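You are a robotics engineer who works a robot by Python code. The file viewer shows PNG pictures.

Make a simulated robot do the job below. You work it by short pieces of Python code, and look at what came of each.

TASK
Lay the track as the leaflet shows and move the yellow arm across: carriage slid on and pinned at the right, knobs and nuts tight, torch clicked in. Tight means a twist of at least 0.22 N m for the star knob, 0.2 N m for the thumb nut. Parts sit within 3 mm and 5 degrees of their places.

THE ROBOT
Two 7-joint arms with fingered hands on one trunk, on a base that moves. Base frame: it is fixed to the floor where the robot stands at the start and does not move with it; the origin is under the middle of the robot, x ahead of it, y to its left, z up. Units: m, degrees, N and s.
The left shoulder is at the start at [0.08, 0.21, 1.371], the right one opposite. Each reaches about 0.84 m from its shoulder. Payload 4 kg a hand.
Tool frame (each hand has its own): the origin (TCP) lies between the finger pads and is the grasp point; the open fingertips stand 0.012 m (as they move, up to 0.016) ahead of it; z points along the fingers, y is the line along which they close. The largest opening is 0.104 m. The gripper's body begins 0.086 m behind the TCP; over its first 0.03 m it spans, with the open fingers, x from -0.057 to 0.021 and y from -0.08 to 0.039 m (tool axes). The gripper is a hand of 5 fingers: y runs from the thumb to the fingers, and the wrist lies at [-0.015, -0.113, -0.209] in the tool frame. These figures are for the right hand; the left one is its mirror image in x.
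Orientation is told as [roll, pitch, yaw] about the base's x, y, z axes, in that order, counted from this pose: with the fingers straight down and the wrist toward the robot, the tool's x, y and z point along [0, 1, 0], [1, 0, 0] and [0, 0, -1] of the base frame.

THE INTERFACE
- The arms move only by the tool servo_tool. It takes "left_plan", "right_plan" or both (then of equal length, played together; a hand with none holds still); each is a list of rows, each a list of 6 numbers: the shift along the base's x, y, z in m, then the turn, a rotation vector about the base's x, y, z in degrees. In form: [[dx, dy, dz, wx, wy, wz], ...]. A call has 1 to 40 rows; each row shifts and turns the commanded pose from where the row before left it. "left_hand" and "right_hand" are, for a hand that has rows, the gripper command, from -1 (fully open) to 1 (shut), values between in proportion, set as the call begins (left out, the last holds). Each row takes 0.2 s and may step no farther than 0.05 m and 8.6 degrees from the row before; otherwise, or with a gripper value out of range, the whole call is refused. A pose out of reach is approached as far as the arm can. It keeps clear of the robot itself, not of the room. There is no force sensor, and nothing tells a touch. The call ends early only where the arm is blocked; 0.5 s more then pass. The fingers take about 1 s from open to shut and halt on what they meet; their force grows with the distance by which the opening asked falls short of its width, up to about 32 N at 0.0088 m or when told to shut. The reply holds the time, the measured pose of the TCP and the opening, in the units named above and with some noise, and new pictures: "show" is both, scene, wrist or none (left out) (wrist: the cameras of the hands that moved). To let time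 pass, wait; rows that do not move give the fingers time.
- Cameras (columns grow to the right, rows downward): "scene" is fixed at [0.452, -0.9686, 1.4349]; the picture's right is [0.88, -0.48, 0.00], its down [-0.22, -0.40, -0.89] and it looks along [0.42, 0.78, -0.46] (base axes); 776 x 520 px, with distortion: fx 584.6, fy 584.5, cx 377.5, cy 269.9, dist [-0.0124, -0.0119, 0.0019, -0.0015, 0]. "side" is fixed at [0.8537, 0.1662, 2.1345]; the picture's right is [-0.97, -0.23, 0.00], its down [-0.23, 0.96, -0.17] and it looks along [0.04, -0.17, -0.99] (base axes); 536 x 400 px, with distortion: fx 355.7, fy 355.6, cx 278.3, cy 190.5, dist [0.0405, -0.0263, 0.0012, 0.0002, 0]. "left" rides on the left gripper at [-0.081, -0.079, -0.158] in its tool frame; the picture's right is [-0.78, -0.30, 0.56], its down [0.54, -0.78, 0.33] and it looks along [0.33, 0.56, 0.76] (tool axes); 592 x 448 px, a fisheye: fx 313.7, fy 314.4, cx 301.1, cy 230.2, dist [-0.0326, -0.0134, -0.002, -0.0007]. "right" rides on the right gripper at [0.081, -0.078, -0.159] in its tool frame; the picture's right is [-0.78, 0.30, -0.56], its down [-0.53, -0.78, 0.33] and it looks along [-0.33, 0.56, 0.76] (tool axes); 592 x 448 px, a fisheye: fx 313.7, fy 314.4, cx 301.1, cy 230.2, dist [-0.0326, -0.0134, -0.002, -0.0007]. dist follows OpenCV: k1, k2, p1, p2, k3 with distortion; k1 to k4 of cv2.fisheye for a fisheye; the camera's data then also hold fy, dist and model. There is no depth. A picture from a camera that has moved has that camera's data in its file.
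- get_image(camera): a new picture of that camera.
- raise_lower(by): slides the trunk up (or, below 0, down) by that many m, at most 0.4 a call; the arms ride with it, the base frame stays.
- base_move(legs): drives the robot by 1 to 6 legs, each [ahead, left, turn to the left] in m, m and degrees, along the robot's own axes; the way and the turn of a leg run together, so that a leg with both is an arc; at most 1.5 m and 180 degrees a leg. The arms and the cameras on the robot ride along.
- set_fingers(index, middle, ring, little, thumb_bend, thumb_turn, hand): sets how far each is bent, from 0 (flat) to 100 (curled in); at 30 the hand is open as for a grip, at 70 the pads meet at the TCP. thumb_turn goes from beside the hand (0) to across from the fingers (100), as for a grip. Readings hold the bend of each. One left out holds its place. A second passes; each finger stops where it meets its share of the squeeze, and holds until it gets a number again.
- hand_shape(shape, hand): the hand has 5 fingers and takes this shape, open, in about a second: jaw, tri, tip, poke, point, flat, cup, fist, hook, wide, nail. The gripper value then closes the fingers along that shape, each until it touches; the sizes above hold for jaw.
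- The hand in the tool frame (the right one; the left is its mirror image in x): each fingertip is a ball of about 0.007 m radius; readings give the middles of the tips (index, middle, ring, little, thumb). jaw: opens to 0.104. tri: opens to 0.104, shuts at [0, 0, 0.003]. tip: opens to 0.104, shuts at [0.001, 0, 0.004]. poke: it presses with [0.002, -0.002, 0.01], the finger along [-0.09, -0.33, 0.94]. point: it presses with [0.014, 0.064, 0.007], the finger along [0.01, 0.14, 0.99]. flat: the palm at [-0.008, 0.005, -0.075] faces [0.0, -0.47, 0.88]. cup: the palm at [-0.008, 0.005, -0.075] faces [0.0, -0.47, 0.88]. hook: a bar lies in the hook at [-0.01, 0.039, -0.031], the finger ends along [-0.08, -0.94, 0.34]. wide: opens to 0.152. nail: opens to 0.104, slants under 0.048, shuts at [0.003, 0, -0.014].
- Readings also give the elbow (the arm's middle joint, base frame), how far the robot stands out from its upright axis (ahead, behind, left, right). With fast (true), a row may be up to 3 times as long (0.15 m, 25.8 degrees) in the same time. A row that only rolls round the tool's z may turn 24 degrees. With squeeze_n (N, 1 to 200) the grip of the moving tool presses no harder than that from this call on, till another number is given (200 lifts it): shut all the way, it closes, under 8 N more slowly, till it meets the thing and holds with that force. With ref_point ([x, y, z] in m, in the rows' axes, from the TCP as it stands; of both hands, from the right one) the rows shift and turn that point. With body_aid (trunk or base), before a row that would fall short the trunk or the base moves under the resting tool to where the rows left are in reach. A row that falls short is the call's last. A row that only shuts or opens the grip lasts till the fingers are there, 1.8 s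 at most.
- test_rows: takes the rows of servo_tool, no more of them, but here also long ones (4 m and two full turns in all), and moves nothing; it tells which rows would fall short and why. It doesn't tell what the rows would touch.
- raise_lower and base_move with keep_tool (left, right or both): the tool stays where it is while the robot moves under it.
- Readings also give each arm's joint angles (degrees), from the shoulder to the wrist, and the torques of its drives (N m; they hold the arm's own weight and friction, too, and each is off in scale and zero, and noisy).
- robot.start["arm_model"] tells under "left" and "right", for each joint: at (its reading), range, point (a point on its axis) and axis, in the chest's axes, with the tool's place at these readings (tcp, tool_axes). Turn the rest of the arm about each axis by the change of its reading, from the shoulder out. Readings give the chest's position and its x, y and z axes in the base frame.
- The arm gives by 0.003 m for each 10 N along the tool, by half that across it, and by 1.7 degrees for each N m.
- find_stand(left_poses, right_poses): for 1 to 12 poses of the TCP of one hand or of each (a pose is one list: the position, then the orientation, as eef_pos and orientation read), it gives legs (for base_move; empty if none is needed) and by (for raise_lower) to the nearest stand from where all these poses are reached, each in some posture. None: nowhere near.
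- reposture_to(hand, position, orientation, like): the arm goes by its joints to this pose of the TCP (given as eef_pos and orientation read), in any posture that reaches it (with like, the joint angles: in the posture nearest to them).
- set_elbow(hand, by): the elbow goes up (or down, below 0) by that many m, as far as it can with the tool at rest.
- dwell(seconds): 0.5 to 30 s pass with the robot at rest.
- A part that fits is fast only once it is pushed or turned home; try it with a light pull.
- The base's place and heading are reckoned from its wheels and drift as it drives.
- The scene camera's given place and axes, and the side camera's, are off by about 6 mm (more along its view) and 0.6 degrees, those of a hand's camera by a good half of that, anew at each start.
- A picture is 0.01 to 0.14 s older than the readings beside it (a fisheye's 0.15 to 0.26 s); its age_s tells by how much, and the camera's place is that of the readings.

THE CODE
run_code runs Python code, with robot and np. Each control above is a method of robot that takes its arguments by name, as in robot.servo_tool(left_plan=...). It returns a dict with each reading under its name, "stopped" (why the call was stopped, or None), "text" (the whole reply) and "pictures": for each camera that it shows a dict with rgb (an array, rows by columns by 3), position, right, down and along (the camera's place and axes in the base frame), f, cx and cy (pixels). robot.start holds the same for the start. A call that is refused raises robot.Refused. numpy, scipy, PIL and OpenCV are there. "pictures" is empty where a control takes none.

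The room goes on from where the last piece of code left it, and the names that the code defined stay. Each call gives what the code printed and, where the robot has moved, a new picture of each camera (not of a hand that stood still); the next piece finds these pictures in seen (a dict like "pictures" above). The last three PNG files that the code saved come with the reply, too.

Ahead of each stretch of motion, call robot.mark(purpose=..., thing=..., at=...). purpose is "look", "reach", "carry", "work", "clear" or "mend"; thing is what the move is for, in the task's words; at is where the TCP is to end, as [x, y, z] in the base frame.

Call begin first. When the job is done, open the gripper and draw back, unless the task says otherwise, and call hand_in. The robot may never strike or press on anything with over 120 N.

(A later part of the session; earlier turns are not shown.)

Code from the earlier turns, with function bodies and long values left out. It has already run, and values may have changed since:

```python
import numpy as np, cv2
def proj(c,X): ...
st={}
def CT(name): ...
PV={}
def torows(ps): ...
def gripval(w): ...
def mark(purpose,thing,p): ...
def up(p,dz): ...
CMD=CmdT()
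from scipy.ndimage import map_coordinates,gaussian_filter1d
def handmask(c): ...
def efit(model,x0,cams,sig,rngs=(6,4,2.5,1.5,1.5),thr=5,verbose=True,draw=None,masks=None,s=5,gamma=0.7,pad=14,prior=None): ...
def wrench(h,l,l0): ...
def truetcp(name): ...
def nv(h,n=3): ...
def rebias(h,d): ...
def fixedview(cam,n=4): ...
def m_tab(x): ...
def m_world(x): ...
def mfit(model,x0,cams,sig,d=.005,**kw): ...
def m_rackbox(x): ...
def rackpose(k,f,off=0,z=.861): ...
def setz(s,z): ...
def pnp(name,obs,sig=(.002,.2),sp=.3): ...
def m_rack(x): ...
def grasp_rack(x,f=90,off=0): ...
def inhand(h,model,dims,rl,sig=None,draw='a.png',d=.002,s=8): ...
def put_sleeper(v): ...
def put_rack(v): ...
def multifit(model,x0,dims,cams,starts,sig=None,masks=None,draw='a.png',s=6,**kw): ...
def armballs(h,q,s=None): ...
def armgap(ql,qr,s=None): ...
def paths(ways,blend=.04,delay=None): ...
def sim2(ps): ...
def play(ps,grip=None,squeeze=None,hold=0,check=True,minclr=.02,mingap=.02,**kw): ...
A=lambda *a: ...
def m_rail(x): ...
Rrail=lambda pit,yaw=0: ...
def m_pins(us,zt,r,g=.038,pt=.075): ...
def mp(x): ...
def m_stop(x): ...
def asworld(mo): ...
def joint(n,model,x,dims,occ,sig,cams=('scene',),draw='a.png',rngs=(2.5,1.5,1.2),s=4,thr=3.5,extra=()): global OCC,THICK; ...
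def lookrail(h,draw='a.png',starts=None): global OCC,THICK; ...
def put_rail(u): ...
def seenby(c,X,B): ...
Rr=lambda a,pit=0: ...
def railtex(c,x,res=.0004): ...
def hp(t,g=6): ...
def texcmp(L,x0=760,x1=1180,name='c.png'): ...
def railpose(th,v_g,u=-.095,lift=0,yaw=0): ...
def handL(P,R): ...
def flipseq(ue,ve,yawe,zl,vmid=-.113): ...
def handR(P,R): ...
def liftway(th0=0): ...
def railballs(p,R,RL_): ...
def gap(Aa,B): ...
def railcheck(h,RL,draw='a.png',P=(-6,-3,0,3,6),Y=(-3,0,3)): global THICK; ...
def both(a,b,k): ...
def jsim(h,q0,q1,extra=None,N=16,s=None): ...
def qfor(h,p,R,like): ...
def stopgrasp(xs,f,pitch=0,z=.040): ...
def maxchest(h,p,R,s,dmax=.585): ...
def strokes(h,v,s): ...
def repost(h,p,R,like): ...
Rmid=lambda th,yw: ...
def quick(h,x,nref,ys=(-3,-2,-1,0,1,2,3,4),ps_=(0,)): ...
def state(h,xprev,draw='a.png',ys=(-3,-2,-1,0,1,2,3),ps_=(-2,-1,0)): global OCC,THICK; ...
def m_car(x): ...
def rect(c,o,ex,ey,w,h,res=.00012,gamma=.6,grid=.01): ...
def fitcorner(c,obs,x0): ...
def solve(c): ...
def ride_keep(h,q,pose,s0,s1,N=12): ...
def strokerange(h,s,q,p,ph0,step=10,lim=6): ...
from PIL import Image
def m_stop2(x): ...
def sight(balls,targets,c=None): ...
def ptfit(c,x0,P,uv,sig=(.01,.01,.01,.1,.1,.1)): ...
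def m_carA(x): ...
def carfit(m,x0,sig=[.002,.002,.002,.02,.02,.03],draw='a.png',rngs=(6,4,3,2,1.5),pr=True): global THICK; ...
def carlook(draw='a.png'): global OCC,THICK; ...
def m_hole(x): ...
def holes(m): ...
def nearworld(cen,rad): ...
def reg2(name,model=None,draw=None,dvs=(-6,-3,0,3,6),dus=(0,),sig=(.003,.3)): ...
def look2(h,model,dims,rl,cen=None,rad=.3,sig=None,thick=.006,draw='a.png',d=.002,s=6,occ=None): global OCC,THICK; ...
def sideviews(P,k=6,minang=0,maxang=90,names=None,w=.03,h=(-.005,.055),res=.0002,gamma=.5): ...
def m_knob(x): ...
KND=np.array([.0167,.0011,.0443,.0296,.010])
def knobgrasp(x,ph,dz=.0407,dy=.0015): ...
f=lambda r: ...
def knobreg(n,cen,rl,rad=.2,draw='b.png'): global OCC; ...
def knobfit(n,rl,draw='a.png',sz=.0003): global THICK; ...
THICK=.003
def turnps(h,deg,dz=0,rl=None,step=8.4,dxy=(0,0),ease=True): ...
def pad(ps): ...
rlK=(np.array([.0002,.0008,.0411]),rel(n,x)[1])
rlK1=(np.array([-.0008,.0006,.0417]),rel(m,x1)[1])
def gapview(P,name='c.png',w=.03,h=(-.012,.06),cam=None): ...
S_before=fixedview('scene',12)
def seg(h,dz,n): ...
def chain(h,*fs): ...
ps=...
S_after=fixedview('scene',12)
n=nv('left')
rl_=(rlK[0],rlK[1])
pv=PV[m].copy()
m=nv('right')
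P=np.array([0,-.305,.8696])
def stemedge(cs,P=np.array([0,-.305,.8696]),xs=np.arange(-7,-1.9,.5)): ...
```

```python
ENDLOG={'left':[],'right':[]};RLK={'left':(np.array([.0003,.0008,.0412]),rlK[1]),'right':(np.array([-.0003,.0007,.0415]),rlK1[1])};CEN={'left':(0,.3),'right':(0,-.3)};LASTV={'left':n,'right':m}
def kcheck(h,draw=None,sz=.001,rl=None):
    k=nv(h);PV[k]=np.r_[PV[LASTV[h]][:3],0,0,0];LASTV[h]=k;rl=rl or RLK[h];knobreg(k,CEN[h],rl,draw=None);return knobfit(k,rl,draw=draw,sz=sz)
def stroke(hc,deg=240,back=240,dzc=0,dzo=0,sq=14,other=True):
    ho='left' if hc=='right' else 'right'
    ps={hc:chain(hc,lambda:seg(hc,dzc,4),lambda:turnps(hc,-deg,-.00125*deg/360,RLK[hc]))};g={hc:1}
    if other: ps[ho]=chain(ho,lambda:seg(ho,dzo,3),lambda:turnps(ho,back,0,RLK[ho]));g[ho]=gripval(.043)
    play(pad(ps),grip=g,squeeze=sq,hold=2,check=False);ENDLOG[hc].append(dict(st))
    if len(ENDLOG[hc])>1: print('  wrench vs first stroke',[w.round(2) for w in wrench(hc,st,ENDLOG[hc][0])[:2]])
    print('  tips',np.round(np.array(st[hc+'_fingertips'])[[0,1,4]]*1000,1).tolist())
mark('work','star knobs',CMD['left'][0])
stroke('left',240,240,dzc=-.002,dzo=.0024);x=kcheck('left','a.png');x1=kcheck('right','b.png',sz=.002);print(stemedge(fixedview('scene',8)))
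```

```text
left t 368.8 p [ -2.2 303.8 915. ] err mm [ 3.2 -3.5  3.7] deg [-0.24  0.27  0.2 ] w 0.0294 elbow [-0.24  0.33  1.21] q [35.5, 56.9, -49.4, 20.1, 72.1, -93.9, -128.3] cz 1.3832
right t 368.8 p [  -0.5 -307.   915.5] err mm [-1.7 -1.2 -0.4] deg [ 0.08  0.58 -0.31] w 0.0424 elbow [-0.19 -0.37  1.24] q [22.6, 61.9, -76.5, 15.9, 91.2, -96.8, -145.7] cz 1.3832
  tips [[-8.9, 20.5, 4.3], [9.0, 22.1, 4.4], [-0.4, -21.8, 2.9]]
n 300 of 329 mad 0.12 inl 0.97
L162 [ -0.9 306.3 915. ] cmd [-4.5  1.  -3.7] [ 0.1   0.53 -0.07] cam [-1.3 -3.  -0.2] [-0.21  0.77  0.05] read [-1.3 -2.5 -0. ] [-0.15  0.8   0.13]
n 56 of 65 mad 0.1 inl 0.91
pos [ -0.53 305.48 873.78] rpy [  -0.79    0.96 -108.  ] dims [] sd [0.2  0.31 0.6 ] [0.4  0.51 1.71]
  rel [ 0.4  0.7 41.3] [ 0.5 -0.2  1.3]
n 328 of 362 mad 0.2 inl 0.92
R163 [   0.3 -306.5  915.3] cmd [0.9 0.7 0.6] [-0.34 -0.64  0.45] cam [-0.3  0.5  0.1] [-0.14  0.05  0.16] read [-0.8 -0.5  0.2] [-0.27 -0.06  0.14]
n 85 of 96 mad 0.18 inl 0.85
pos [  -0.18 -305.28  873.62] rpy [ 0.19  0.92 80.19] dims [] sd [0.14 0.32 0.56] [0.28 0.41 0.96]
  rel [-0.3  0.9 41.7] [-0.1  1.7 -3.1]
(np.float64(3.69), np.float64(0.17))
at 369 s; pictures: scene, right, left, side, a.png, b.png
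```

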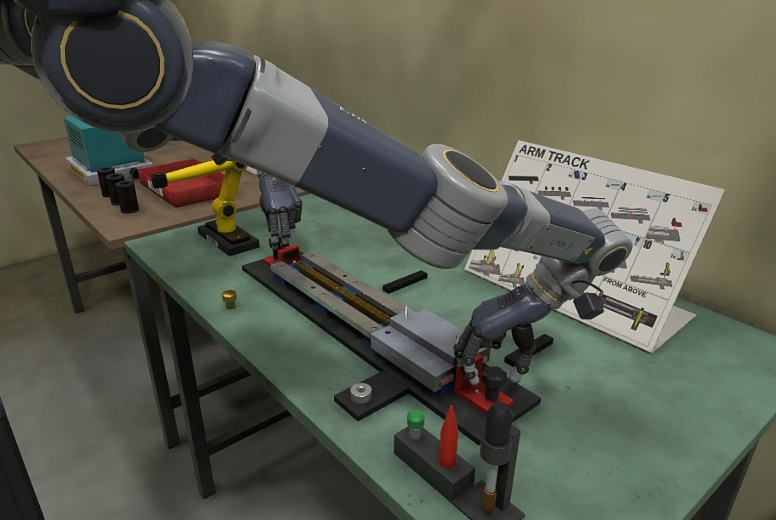

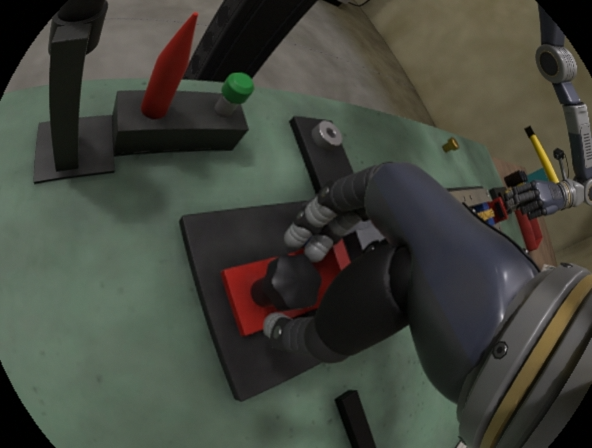

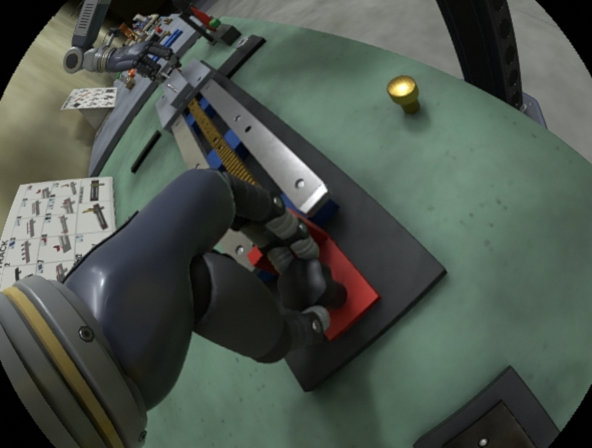

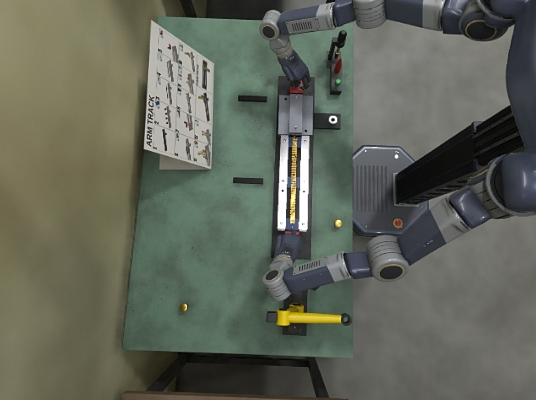

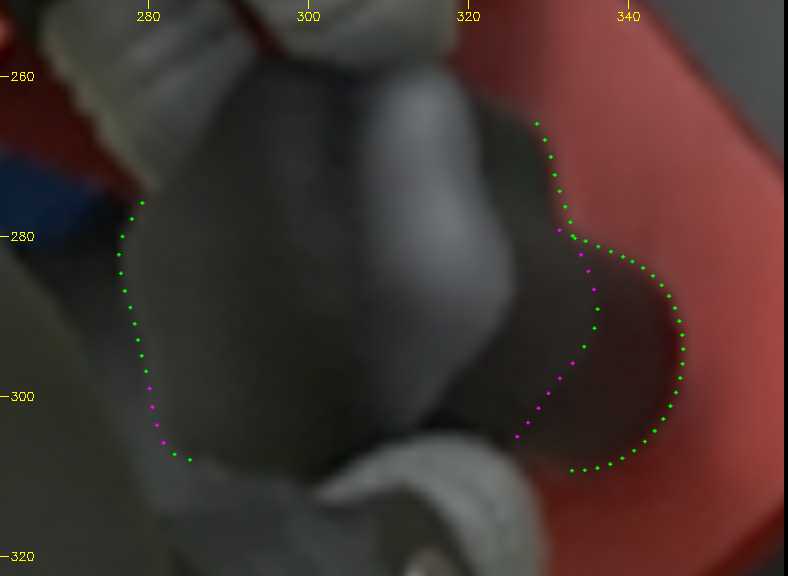

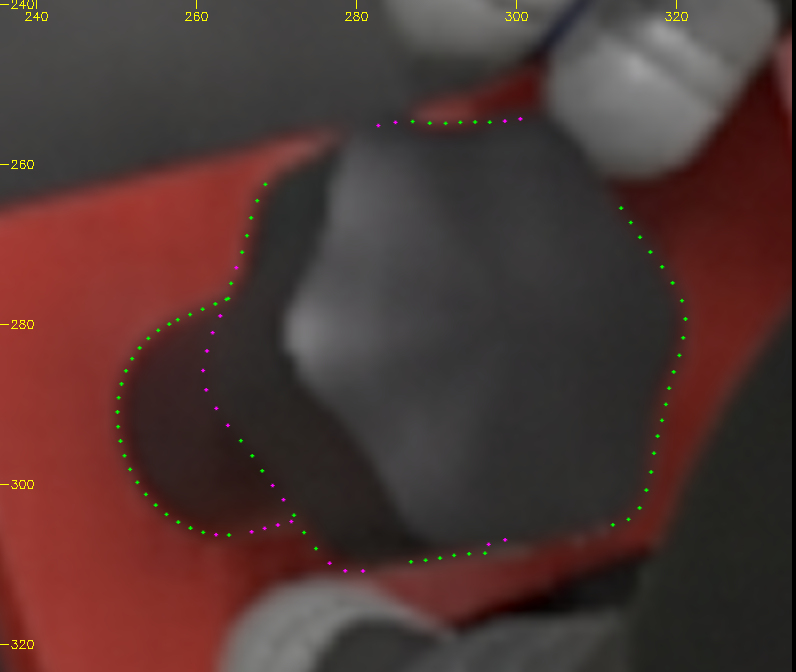

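```python
def kz(k,cen,yaw):
    global THICK
    THICK=.003
    x,sd=efit(m_knob,np.r_[cen,.8738,0,0,np.radians(yaw),KND],[CT(k)],[0,0,.003,0,0,.1]+[0]*5,rngs=(2,1.5,1.2),thr=3,masks=[handmask(CT(k))],verbose=False);return round(x[2]*1000,2),round(np.degrees(x[5]),1)
for k,y in(('L154',113.6),('L156',54),('L158',-106.5),('L160',132),('L162',-108)): print(k,kz(k,(0,.3051),y))
for k,y in(('R159',73),('R161',-161.5),('R163',80)): print(k,kz(k,(-.0002,-.305),y))
P=np.array([0,.3051,.8696]);Image.fromarray(np.hstack([rect(CT(k),P,np.array([1.,0,0]),np.array([0,1.,0]),(-.035,.045),(-.035,.035),res=.00012,gamma=.55) for k in('L158','L162')])).save('a.png')
```

```text
L154 (np.float64(874.14), np.float64(113.4))
L156 (np.float64(874.5), np.float64(54.4))
L158 (np.float64(873.77), np.float64(-106.2))
L160 (np.float64(873.73), np.float64(131.8))
L162 (np.float64(873.07), np.float64(-106.5))
R159 (np.float64(874.59), np.float64(72.8))
R161 (np.float64(873.2), np.float64(-161.9))
R163 (np.float64(873.82), np.float64(80.5))
at 369 s; pictures: a.png
```

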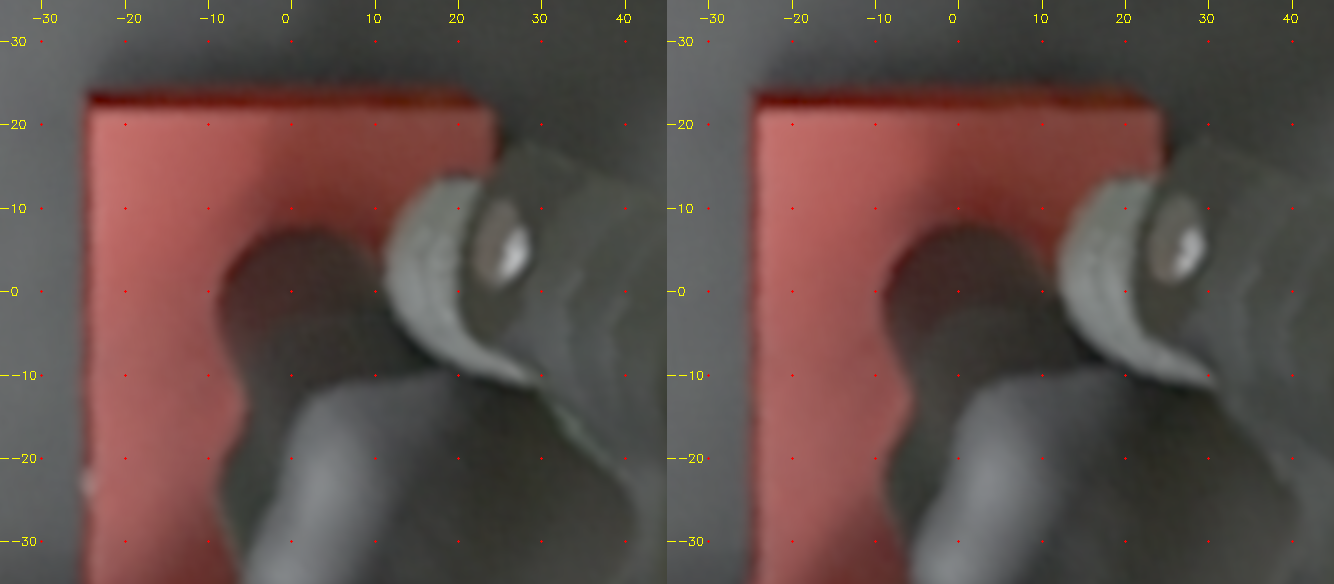

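```python
def kstat(h,draw=None):
    x=kcheck(h,draw);print('  z on axis',kz(LASTV[h],(0,.3051) if h=='left' else (-.0002,-.305),np.degrees(x[5])));return x
stroke('right',238,240);x1=kstat('right','b.png')
stroke('left',240,238);x=kstat('left','a.png');print(stemedge(fixedview('scene',8)))
```

```text
right t 377.8 p [   0.3 -305.9  914.5] err mm [-1.  -1.5 -0.6] deg [-0.63 -0.22 -0.4 ] w 0.0264 elbow [-0.27 -0.31  1.13] q [15.9, 35.4, -44.2, 58.0, -7.9, -105.0, 119.1] cz 1.3835
left t 377.8 p [ -2.2 303.7 914.5] err mm [ 2.4 -2.4  3.2] deg [0.36 0.22 0.3 ] w 0.0433 elbow [-0.23  0.22  1.16] q [11.7, 44.6, -20.4, 37.0, -12.0, -106.6, 134.4] cz 1.3835
  tips [[8.0, 18.9, 4.1], [-8.7, 21.2, 3.8], [-0.1, -23.0, 2.9]]
n 356 of 402 mad 0.26 inl 0.76
R164 [   1.1 -303.4  915.1] cmd [ 0.2 -1.  -0. ] [0.76 0.29 0.5 ] cam [ 0.9 -2.6 -0.3] [ 0.24  0.27 -0.02] read [-0.8 -2.5 -0.6] [0.13 0.06 0.1 ]
n 59 of 68 mad 0.24 inl 0.92
pos [   0.79 -304.29  873.5 ] rpy [  -0.12    0.96 -158.36] dims [] sd [0.31 0.24 0.68] [0.42 0.46 1.4 ]
  rel [-0.1  0.7 41.6] [ 0.1  1.3 -2.6]
  z on axis (np.float64(872.38), np.float64(-158.3))
left t 385.9 p [ -2.5 302.9 915. ] err mm [ 2.9 -4.4  4.5] deg [ 0.04 -0.22  0.3 ] w 0.0283 elbow [-0.24  0.33  1.21] q [35.9, 56.3, -48.8, 21.1, 71.4, -93.6, -128.1] cz 1.3835
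right t 385.9 p [  -0.1 -305.3  914.5] err mm [-1.3  0.4 -0.6] deg [ 0.44  0.38 -0.3 ] w 0.0436 elbow [-0.19 -0.37  1.24] q [22.7, 61.6, -74.9, 16.2, 89.8, -96.8, -145.8] cz 1.3835
  wrench vs first stroke [array([-4.11, -2.79,  2.25]), array([ 0.48, -1.01,  0.28])]
  tips [[-9.1, 20.4, 4.1], [8.2, 20.8, 3.7], [-1.4, -21.9, 2.4]]
n 296 of 329 mad 0.13 inl 0.97
L165 [ -0.8 306.3 914. ] cmd [-4.6  1.  -3.5] [ 0.05  0.75 -0.14] cam [-0.2 -2.8  0.6] [ 0.02  0.53 -0.01] read [-1.7 -3.5  1. ] [0.09 0.53 0.16]
n 56 of 64 mad 0.13 inl 0.93
pos [ -0.53 305.58 872.67] rpy [  -0.74    0.81 -107.41] dims [] sd [0.2  0.31 0.61] [0.38 0.51 1.62]
  rel [ 0.1  0.7 41.3] [ 0.3 -0.4  0.8]
  z on axis (np.float64(871.76), np.float64(-106.2))
(np.float64(3.0), np.float64(0.12))
at 386 s; pictures: scene, side, b.png, a.png
```

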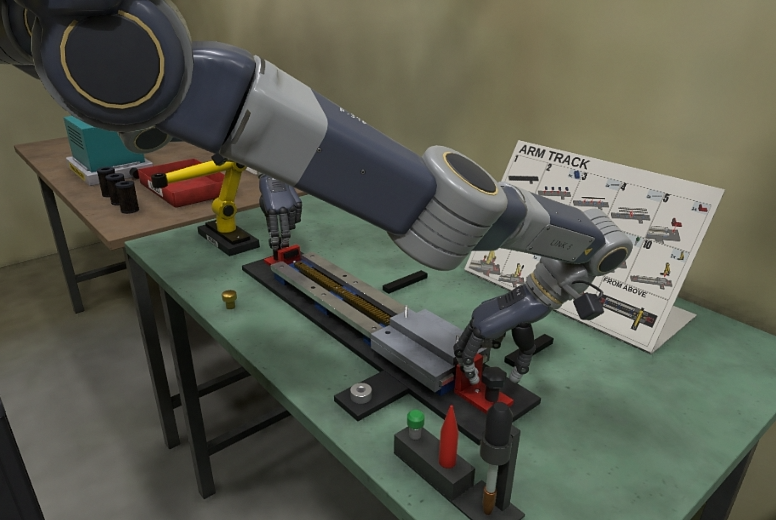

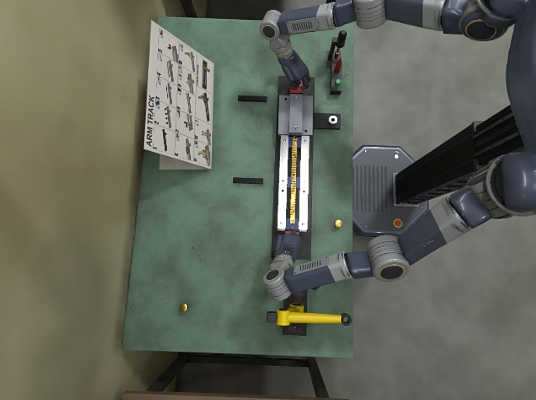

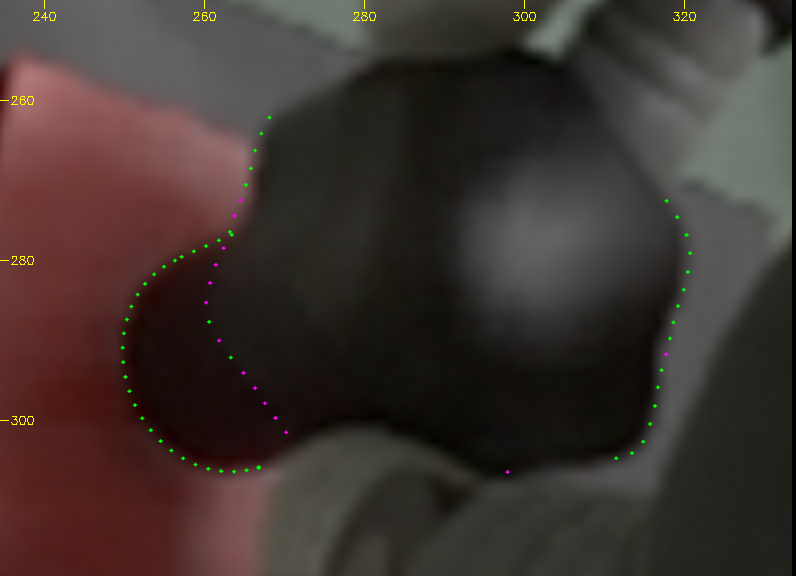

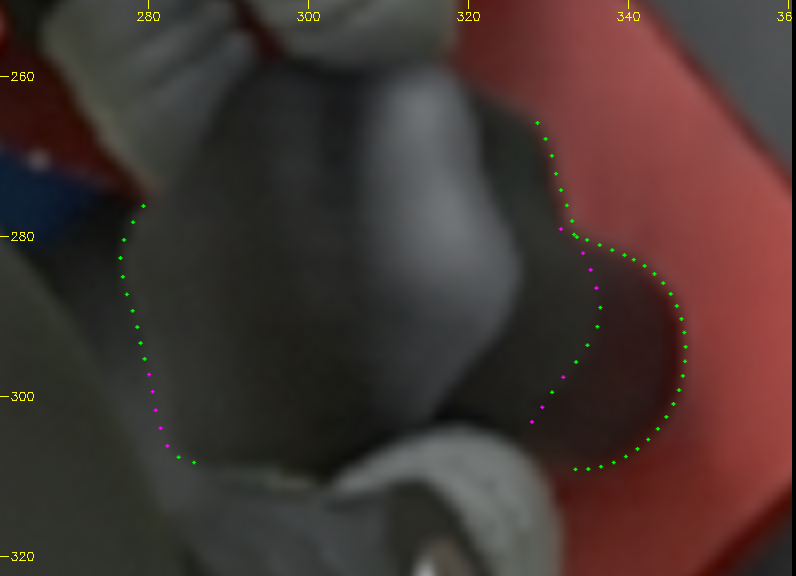

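```python
stroke('right',238,240);x1=kstat('right','b.png');print(st['right_joint torques'])
stroke('left',240,238);x=kstat('left','a.png');print(stemedge(fixedview('scene',8)));print([l['left_joint torques'] for l in ENDLOG['left']]);print([l['right_joint torques'] for l in ENDLOG['right']])
```

```text
right t 394.3 p [  -0.6 -306.   915.3] err mm [-2.  -1.6  1. ] deg [-0.71 -0.11 -0.2 ] w 0.0277 elbow [-0.27 -0.31  1.13] q [16.6, 35.7, -46.0, 58.2, -7.0, -105.1, 119.5] cz 1.3837
left t 394.3 p [ -3.  304.3 914.8] err mm [ 1.5 -1.8  4.3] deg [0.36 0.36 0.3 ] w 0.0428 elbow [-0.23  0.22  1.16] q [12.1, 44.9, -22.1, 36.7, -10.6, -106.7, 135.0] cz 1.3837
  wrench vs first stroke [array([-1.77,  1.51,  0.14]), array([-0.1 ,  0.37, -0.21])]
  tips [[7.7, 20.7, 3.7], [-8.6, 20.0, 4.0], [1.2, -22.0, 2.4]]
n 348 of 408 mad 0.27 inl 0.76
R166 [  -0.1 -302.7  915.5] cmd [ 1.4 -1.8 -1.3] [0.98 0.23 0.12] cam [-0.2 -5.  -0.4] [0.2  0.14 0.05] read [-0.6 -3.4 -0.2] [ 0.27  0.12 -0.08]
n 54 of 63 mad 0.21 inl 0.72
pos [   1.21 -304.07  873.65] rpy [  -0.33    0.56 -157.3 ] dims [] sd [0.33 0.27 0.75] [0.47 0.51 1.77]
  rel [ 1.6  0.7 41.9] [ 0.3  0.9 -3.3]
  z on axis (np.float64(871.28), np.float64(-156.0))
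[-1.54, 13.13, 0.99, 5.1, -0.47, -0.1, 0.02]
left t 402.6 p [ -2.8 304.6 914.3] err mm [ 2.6 -2.6  4.7] deg [-0.25 -0.14  0.3 ] w 0.0267 elbow [-0.24  0.33  1.2 ] q [36.1, 56.6, -50.4, 20.8, 73.2, -93.5, -128.2] cz 1.3832
right t 402.6 p [   1.1 -307.4  915.2] err mm [-0.2 -1.6  0.9] deg [0.51 0.31 0.1 ] w 0.0426 elbow [-0.19 -0.37  1.24] q [22.6, 62.0, -76.6, 15.8, 91.3, -96.8, -146.2] cz 1.3832
  wrench vs first stroke [array([-7.11, -4.68,  3.08]), array([ 0.72, -1.36,  0.52])]
  tips [[-7.8, 20.0, 4.2], [8.3, 21.2, 4.8], [1.4, -23.4, 2.7]]
n 300 of 328 mad 0.09 inl 0.95
L167 [ -1.4 306.3 913.9] cmd [-4.1  1.  -4.3] [ 0.26  0.6  -0.1 ] cam [-0.4 -3.7 -0.4] [-0.11  0.5   0.23] read [-1.5 -1.6  0.4] [0.01 0.46 0.2 ]
n 63 of 72 mad 0.1 inl 0.84
pos [ -0.67 305.77 872.34] rpy [  -0.41    0.8  -108.4 ] dims [] sd [0.2  0.32 0.61] [0.39 0.47 1.64]
  rel [ 0.5  0.2 41.6] [0.5 0.  1.8]
  z on axis (np.float64(871.06), np.float64(-109.2))
(np.float64(2.42), np.float64(0.17))
[[1.11, 14.46, 0.94, 2.81, 0.12, -0.48, -0.08], [1.46, 14.77, 0.74, 2.28, -0.19, -0.35, 0.03], [1.57, 15.51, 0.99, 2.36, -0.33, -0.01, -0.11]]
[[-1.94, 11.74, 0.95, 4.67, 0.01, -0.83, -0.11], [-1.54, 13.13, 0.99, 5.1, -0.47, -0.1, 0.02]]
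at 403 s; pictures: scene, side, b.png, a.png
```

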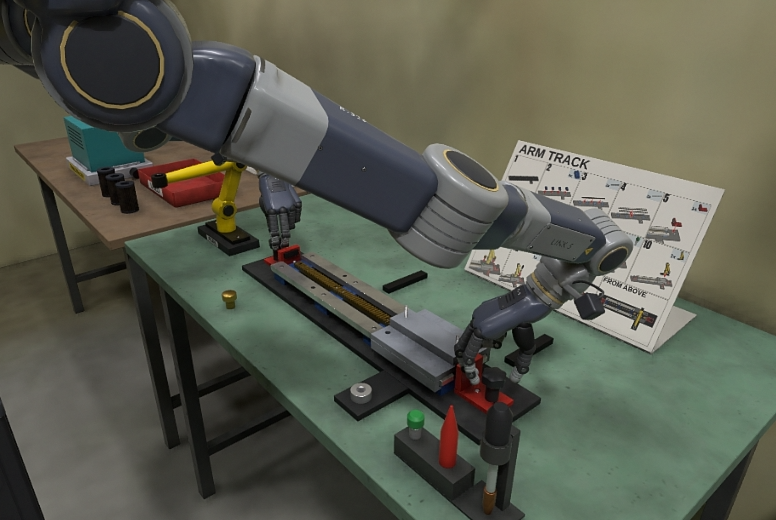

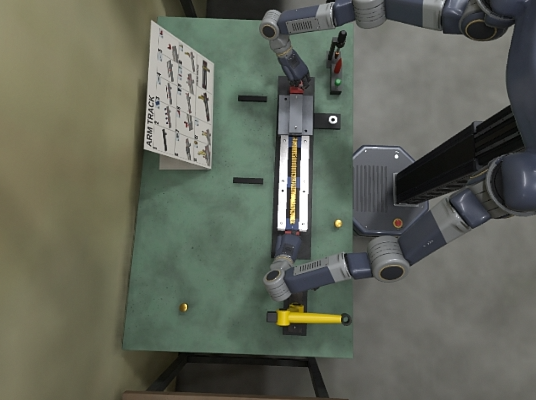

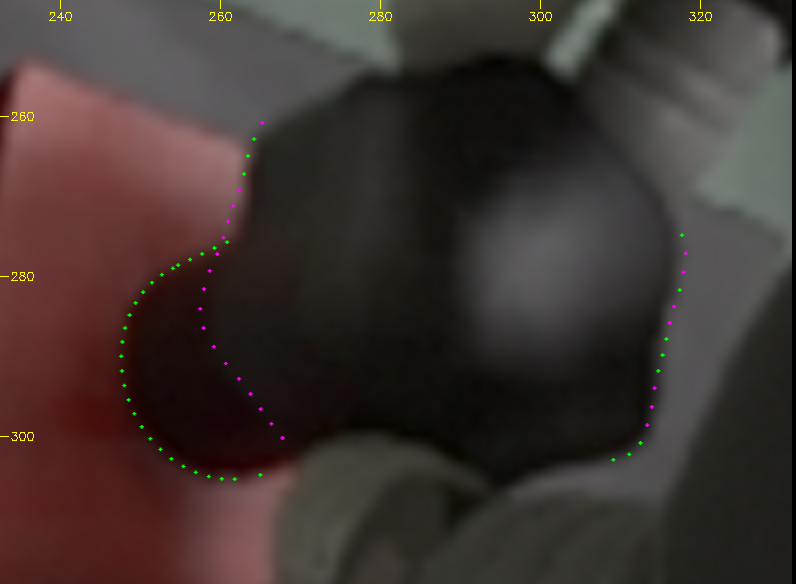

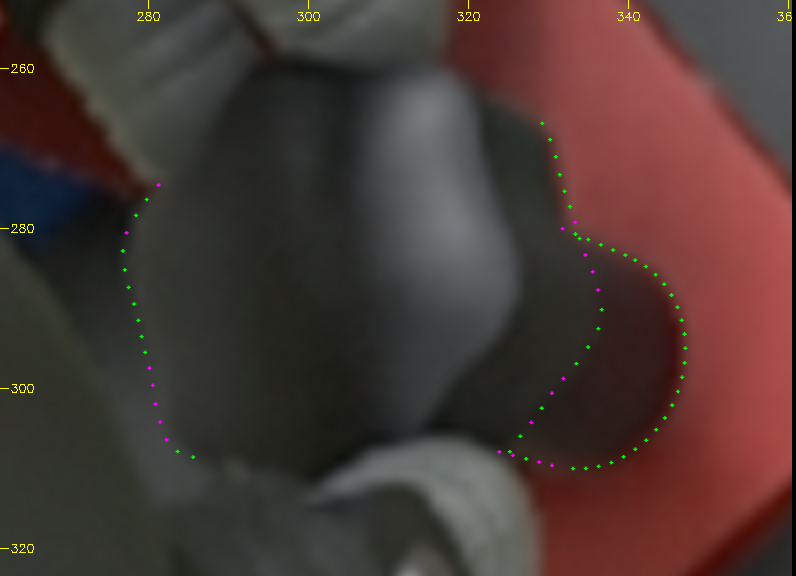

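```python
def kyaw(k,cen,z):
    global THICK
    THICK=.003;best=None;ph=np.degrees(np.arctan2(truetcp(k)[1][1,1],truetcp(k)[1][0,1]))
    for d in(-24,-12,0,12,24):
        x,sd=efit(m_knob,np.r_[cen,z,0,0,np.radians(ph+d),KND],[CT(k)],[.001,.001,.001,0,0,.2]+[0]*5,rngs=(2.5,1.5,1.2),thr=3,masks=[handmask(CT(k))],verbose=False)
        if best is None or LASTINL>best[0]: best=(LASTINL,x)
    y=np.degrees(best[1][5]);return round(y%60,1),round((y-ph+30)%60-30,1)
for k in('R159','R161','R163','R164','R166'): print(k,kyaw(k,(-.0002,-.305),.873))
for k in('L158','L160','L162','L165','L167'): print(k,kyaw(k,(0,.3051),.872))
stroke('right',238,240);x1=kstat('right','b.png');print(kyaw(LASTV['right'],(-.0002,-.305),.8715))
stroke('left',240,238);x=kstat('left','a.png');print(kyaw(LASTV['left'],(0,.3051),.871));print(stemedge(fixedview('scene',8)));print([l['left_joint torques'] for l in ENDLOG['left']]);print([l['right_joint torques'] for l in ENDLOG['right']])
```

```text
R159 (np.float64(11.9), np.float64(-0.5))
R161 (np.float64(17.4), np.float64(0.3))
R163 (np.float64(20.9), np.float64(4.4))
R164 (np.float64(20.7), np.float64(2.2))
R166 (np.float64(27.3), np.float64(8.5))
L158 (np.float64(16.0), np.float64(0.9))
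L160 (np.float64(7.6), np.float64(-7.8))
L162 (np.float64(16.3), np.float64(1.1))
L165 (np.float64(13.7), np.float64(-1.7))
L167 (np.float64(15.7), np.float64(0.4))
right t 410.8 p [   0.5 -305.4  914.6] err mm [-0.8 -1.   1.2] deg [-0.71 -0.11 -0.2 ] w 0.0278 elbow [-0.27 -0.31  1.13] q [16.3, 35.7, -45.5, 58.0, -7.1, -105.1, 119.6] cz 1.3835
left t 410.8 p [ -2.7 304.7 914.7] err mm [ 1.8 -1.4  5.1] deg [0.28 0.43 0.7 ] w 0.0435 elbow [-0.23  0.22  1.16] q [12.2, 45.2, -22.2, 36.3, -10.2, -106.8, 135.2] cz 1.3835
  wrench vs first stroke [array([-3.83, -0.15,  0.89]), array([ 0.19, -0.51,  0.27])]
  tips [[8.8, 20.6, 3.8], [-8.8, 20.7, 4.5], [0.1, -21.2, 2.5]]
n 343 of 406 mad 0.26 inl 0.75
R168 [   0.5 -302.3  914.8] cmd [ 0.8 -2.1 -1.4] [0.97 0.17 0.26] cam [ 0.2 -2.3  0.6] [0.32 0.19 0.04] read [-0.  -3.1 -0.2] [0.26 0.06 0.05]
n 58 of 66 mad 0.2 inl 0.76
pos [   1.28 -303.96  873.13] rpy [  -0.65    0.05 -156.36] dims [] sd [0.32 0.26 0.72] [0.45 0.5  1.87]
  rel [ 1.2  1.1 41.7] [ 0.3  0.4 -4.3]
  z on axis (np.float64(870.52), np.float64(-152.4))
(np.float64(31.3), np.float64(12.6))
left t 418.9 p [ -2.3 303.8 913.6] err mm [ 3.1 -3.4  4.8] deg [-0.32 -0.02  0.1 ] w 0.0261 elbow [-0.24  0.33  1.21] q [36.0, 57.1, -52.0, 20.3, 74.7, -93.2, -128.4] cz 1.3834
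right t 418.9 p [   1.1 -306.6  914.6] err mm [-0.1 -0.9  1.2] deg [0.43 0.52 0.1 ] w 0.0433 elbow [-0.19 -0.37  1.24] q [22.2, 62.0, -77.0, 15.2, 91.8, -96.8, -146.4] cz 1.3834
  wrench vs first stroke [array([-6.17, -4.22,  2.66]), array([ 0.6 , -1.19,  0.43])]
  tips [[-8.7, 20.1, 4.4], [8.1, 20.8, 4.5], [-0.3, -21.6, 2.5]]
n 306 of 332 mad 0.12 inl 0.94
L169 [ -0.8 306.2 914.5] cmd [-4.6  1.  -5.7] [ 0.3   0.84 -0.22] cam [ 0.5 -1.9 -0.3] [-0.06  0.73 -0.01] read [-1.5 -2.4 -0.9] [-0.02  0.82 -0.12]
n 63 of 69 mad 0.25 inl 0.86
pos [ -0.89 306.11 872.38] rpy [   0.34    0.64 -106.46] dims [] sd [0.21 0.34 0.69] [0.44 0.48 1.55]
  rel [-0.5  0.1 42.1] [ 0.3  0.5 -0. ]
  z on axis (np.float64(870.02), np.float64(-107.9))
(np.float64(10.8), np.float64(-4.6))
(np.float64(1.67), np.float64(0.17))
[[1.11, 14.46, 0.94, 2.81, 0.12, -0.48, -0.08], [1.46, 14.77, 0.74, 2.28, -0.19, -0.35, 0.03], [1.57, 15.51, 0.99, 2.36, -0.33, -0.01, -0.11], [1.6, 15.4, 0.98, 2.36, -0.32, -0.05, -0.08]]
[[-1.94, 11.74, 0.95, 4.67, 0.01, -0.83, -0.11], [-1.54, 13.13, 0.99, 5.1, -0.47, -0.1, 0.02], [-1.95, 12.63, 1.05, 4.58, -0.16, -0.53, -0.06]]
at 419 s; pictures: scene, side, b.png, a.png
```

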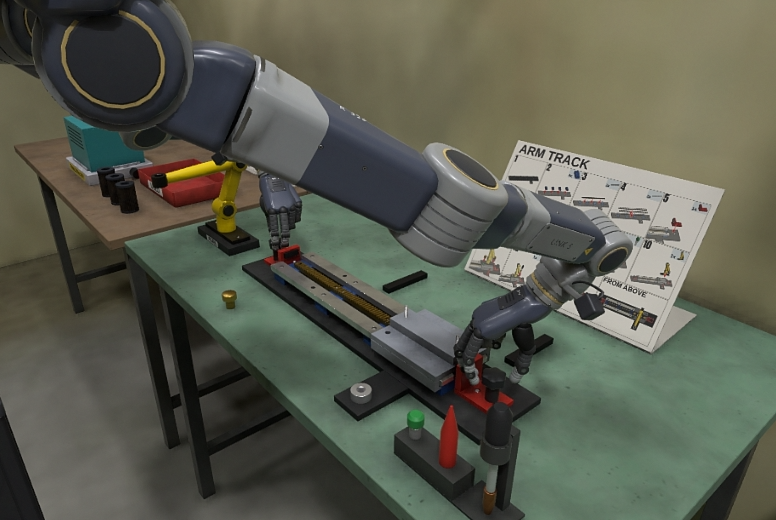

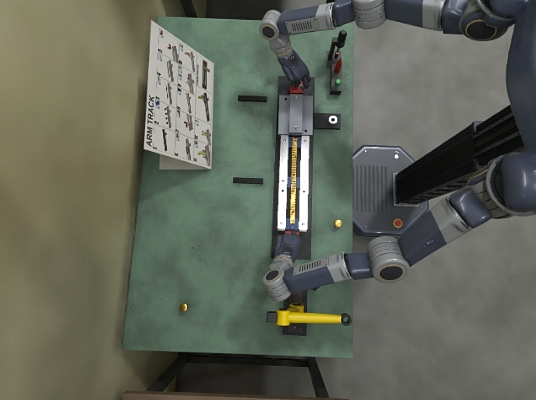

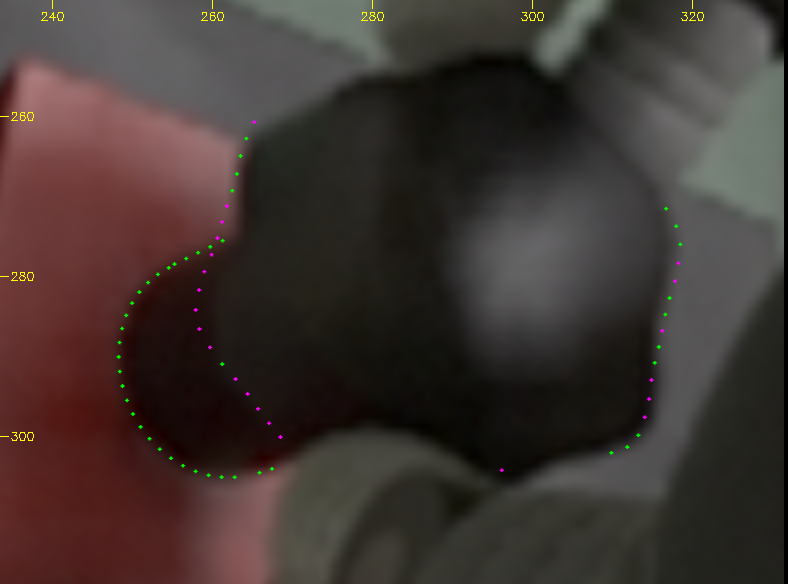

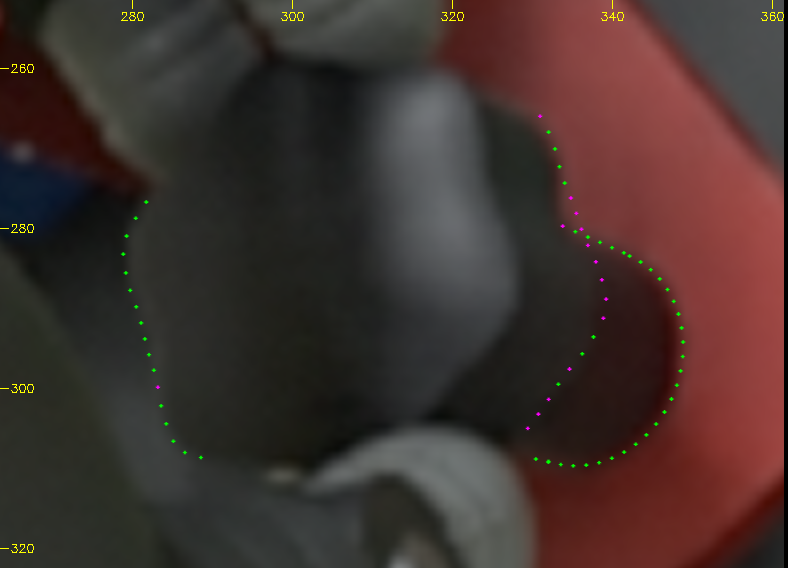

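```python
r_=torows([(np.zeros(3),np.eye(3)),(np.array([.00003,0,-.00003]),np.eye(3))]);print(r_)
def stroke(hc,deg=240,back=240,dzc=0,dzo=0,sq=14,other=True,close=True,opn=True):
    ho='left' if hc=='right' else 'right'
    ps={hc:chain(hc,lambda:seg(hc,dzc,4 if close else 0) if close else [CMD[hc]],lambda:turnps(hc,-deg,0,RLK[hc]))};g={hc:1} if close else {}
    if other:
        ps[ho]=chain(ho,lambda:seg(ho,dzo,3) if opn else [CMD[ho]],lambda:turnps(ho,back,0,RLK[ho]))
        if opn: g[ho]=gripval(.043)
    play(pad(ps),grip=g,squeeze=sq if close else None,hold=2,check=False);ENDLOG[hc].append(dict(st))
    print('  tips',np.round(np.array(st[hc+'_fingertips'])[[0,1,4]]*1000,1).tolist(),st[hc+'_joint torques'])
CMD['left']=(up(CMD['left'][0],.0021),CMD['left'][1]);CMD['right']=(up(CMD['right'][0],.0017),CMD['right'][1])
mark('work','star knobs',CMD['right'][0])
stroke('right',238,240,dzc=-.003,dzo=-.0033);x1=kstat('right','b.png');print(kyaw(LASTV['right'],(-.0002,-.305),.871))
x=kstat('left','a.png');print(kyaw(LASTV['left'],(0,.3051),.870))
```

```text
[[2.955285909245472e-05, 5.160282885803476e-06, -3e-05, 0.0, 0.0, 0.0]]
right t 426.2 p [   0.6 -304.6  913.1] err mm [-0.7 -0.2  1. ] deg [-0.37 -0.48 -0.21] w 0.0269 elbow [-0.27 -0.31  1.13] q [16.4, 35.4, -45.4, 58.1, -7.3, -104.6, 119.7] cz 1.383
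left t 426.2 p [ -1.1 304.  911.2] err mm [ 3.4 -2.   3.6] deg [0.28 0.43 0.2 ] w 0.043 elbow [-0.23  0.22  1.16] q [12.1, 45.1, -22.3, 36.0, -10.3, -106.1, 135.0] cz 1.383
  tips [[9.5, 21.1, 4.2], [-9.4, 21.2, 3.8], [0.5, -22.5, 3.6]] [-1.88, 11.35, 0.95, 4.09, 0.1, -0.36, -0.1]
n 346 of 407 mad 0.27 inl 0.74
R170 [   0.4 -302.7  912.7] cmd [ 0.9 -1.7 -0.6] [0.52 0.62 0.27] cam [-0.7 -3.4 -0.1] [0.04 0.13 0.03] read [ 0.2 -1.9  0.4] [0.14 0.14 0.07]
n 58 of 66 mad 0.19 inl 0.76
pos [   0.81 -304.52  871.  ] rpy [  -0.57    0.68 -154.79] dims [] sd [0.32 0.25 0.71] [0.34 0.43 1.66]
  rel [ 0.6  1.7 41.7] [ 0.1  0.6 -5.9]
  z on axis (np.float64(874.54), np.float64(-153.6))
(np.float64(30.7), np.float64(12.0))
n 274 of 304 mad 0.22 inl 0.86
L171 [  0.7 304.9 912.4] cmd [-5.2  1.2 -4.8] [-0.15 -0.86 -0.13] cam [-2.  -1.9 -0.2] [-0.07 -0.46 -0.04] read [-1.8 -0.8 -1.2] [ 0.14 -0.43  0.06]
n 89 of 98 mad 0.23 inl 0.82
pos [  0.24 305.03 870.52] rpy [ -0.53   0.46 130.69] dims [] sd [0.32 0.12 0.54] [0.34 0.34 0.97]
  rel [ 0.1 -0.1 41.9] [0.8 0.  2.7]
  z on axis (np.float64(870.47), np.float64(129.6))
(np.float64(8.0), np.float64(-7.3))
at 426 s; pictures: scene, right, left, side, b.png, a.png
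```

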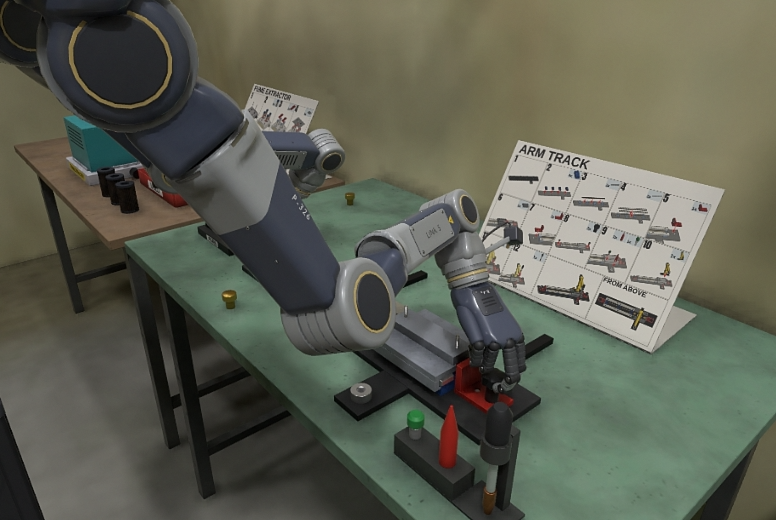

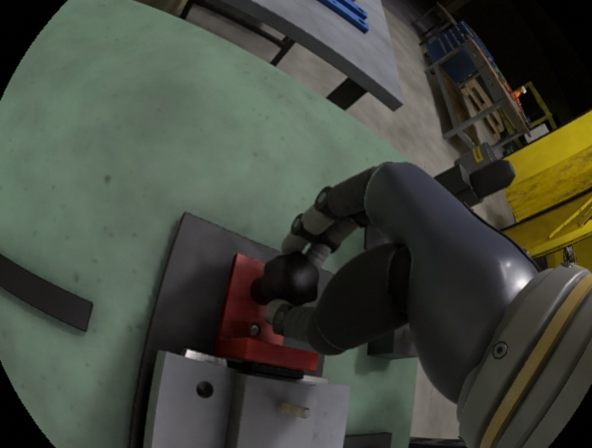

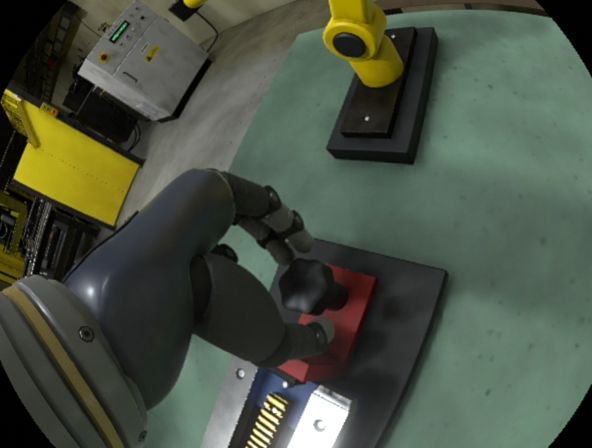

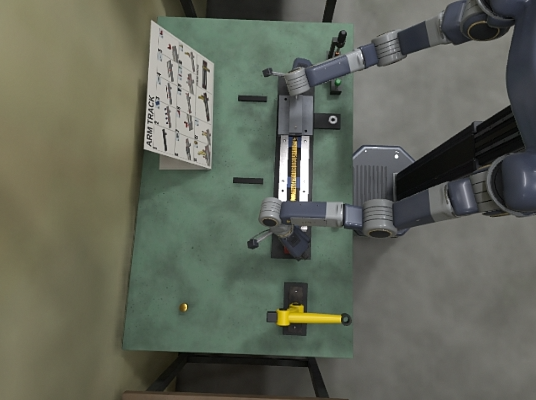

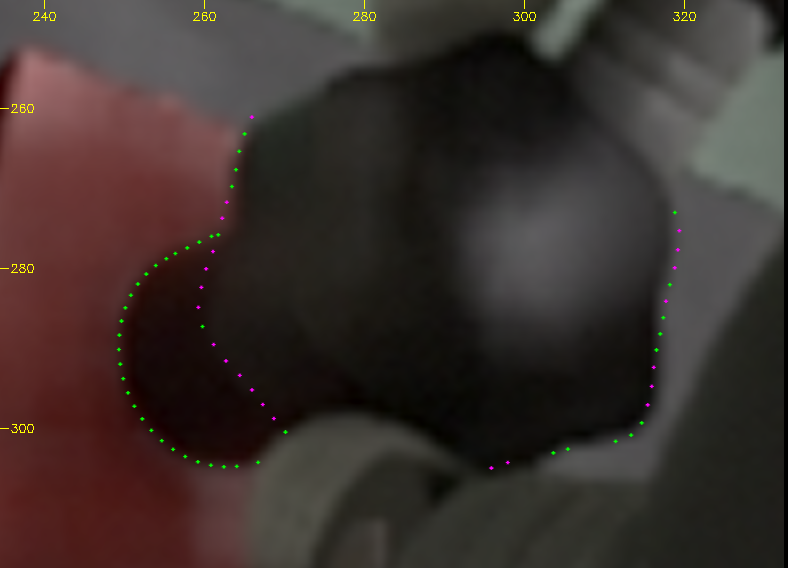

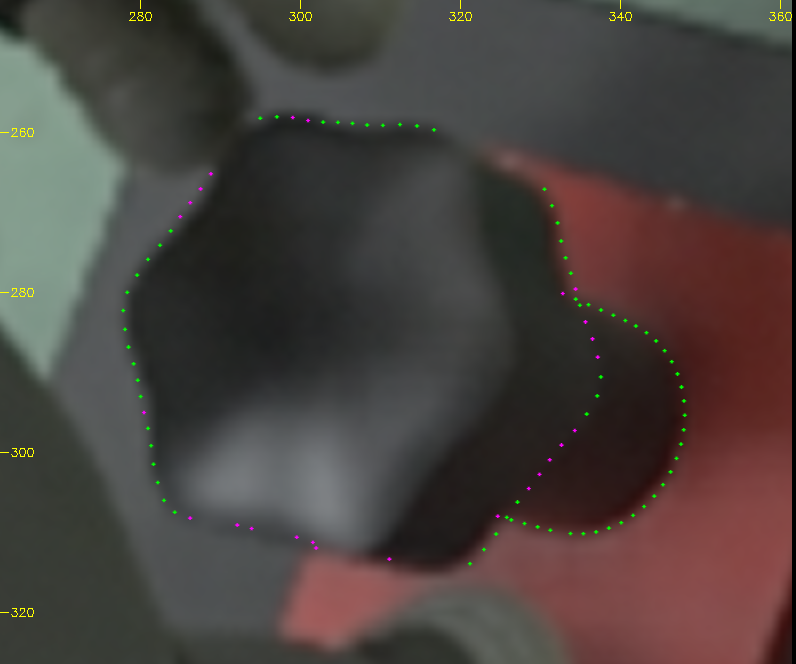

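```python
import io,contextlib
def quiet(f,*a,**k):
    with contextlib.redirect_stdout(io.StringIO()): return f(*a,**k)
def lag(h):
    k=nv(h);PV[k]=np.r_[PV[LASTV[h]][:3],0,0,0];LASTV[h]=k;quiet(knobreg,k,CEN[h],RLK[h],draw=None)
    cen=(0,.3051) if h=='left' else (-.0002,-.305);return kyaw(k,cen,.8702)
def phi(h): return np.degrees(np.arctan2(CMD[h][1][1,1],CMD[h][1][0,1]))
mark('work','star knobs',CMD['left'][0]);base=-5;done=0
for i in range(5):
    quiet(stroke,'left',48,47.6,close=(i==0),opn=(i==0));done+=47.6;y,l=lag('left');print(i,'phi',round(phi('left')),'lag',l,st['left_joint torques'],st['left_width'])
    if abs(l-base)>9: break
    base=l
print(done);x=kstat('left','a.png')
```

```text
0 phi 87 lag -5.0 [0.18, 10.05, 1.07, 4.95, -0.83, -0.35, -0.15] 0.0284
1 phi 39 lag -3.8 [0.38, 5.67, 0.72, 5.46, -0.52, 0.13, -0.2] 0.0283
2 phi -9 lag -3.4 [1.47, 7.26, 1.9, 5.01, -0.12, -0.01, -0.19] 0.0283
3 phi -57 lag -3.9 [1.24, 11.82, 2.64, 4.01, 0.26, -0.18, -0.15] 0.0283
4 phi -105 lag -0.6 [1.52, 14.55, 0.44, 2.48, -0.51, -0.92, -0.1] 0.0284
238.0
n 304 of 340 mad 0.12 inl 0.94
L177 [ -0.2 306.3 911. ] cmd [-5.2  1.  -3.4] [ 0.56  0.39 -0.3 ] cam [-0.7 -1.7  0.6] [-0.06  0.42  0.4 ] read [-1.5 -2.8  0.7] [-0.27  0.4   0.3 ]
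n 59 of 64 mad 0.17 inl 0.83
pos [ -0.45 305.41 869.93] rpy [  -0.47    0.7  -105.46] dims [] sd [0.2  0.34 0.64] [0.39 0.5  1.49]
  rel [-0.2  0.6 41.1] [ 0.8  0.1 -1. ]
  z on axis (np.float64(873.6), np.float64(-105.9))
at 440 s; pictures: scene, right, left, side, a.png
```

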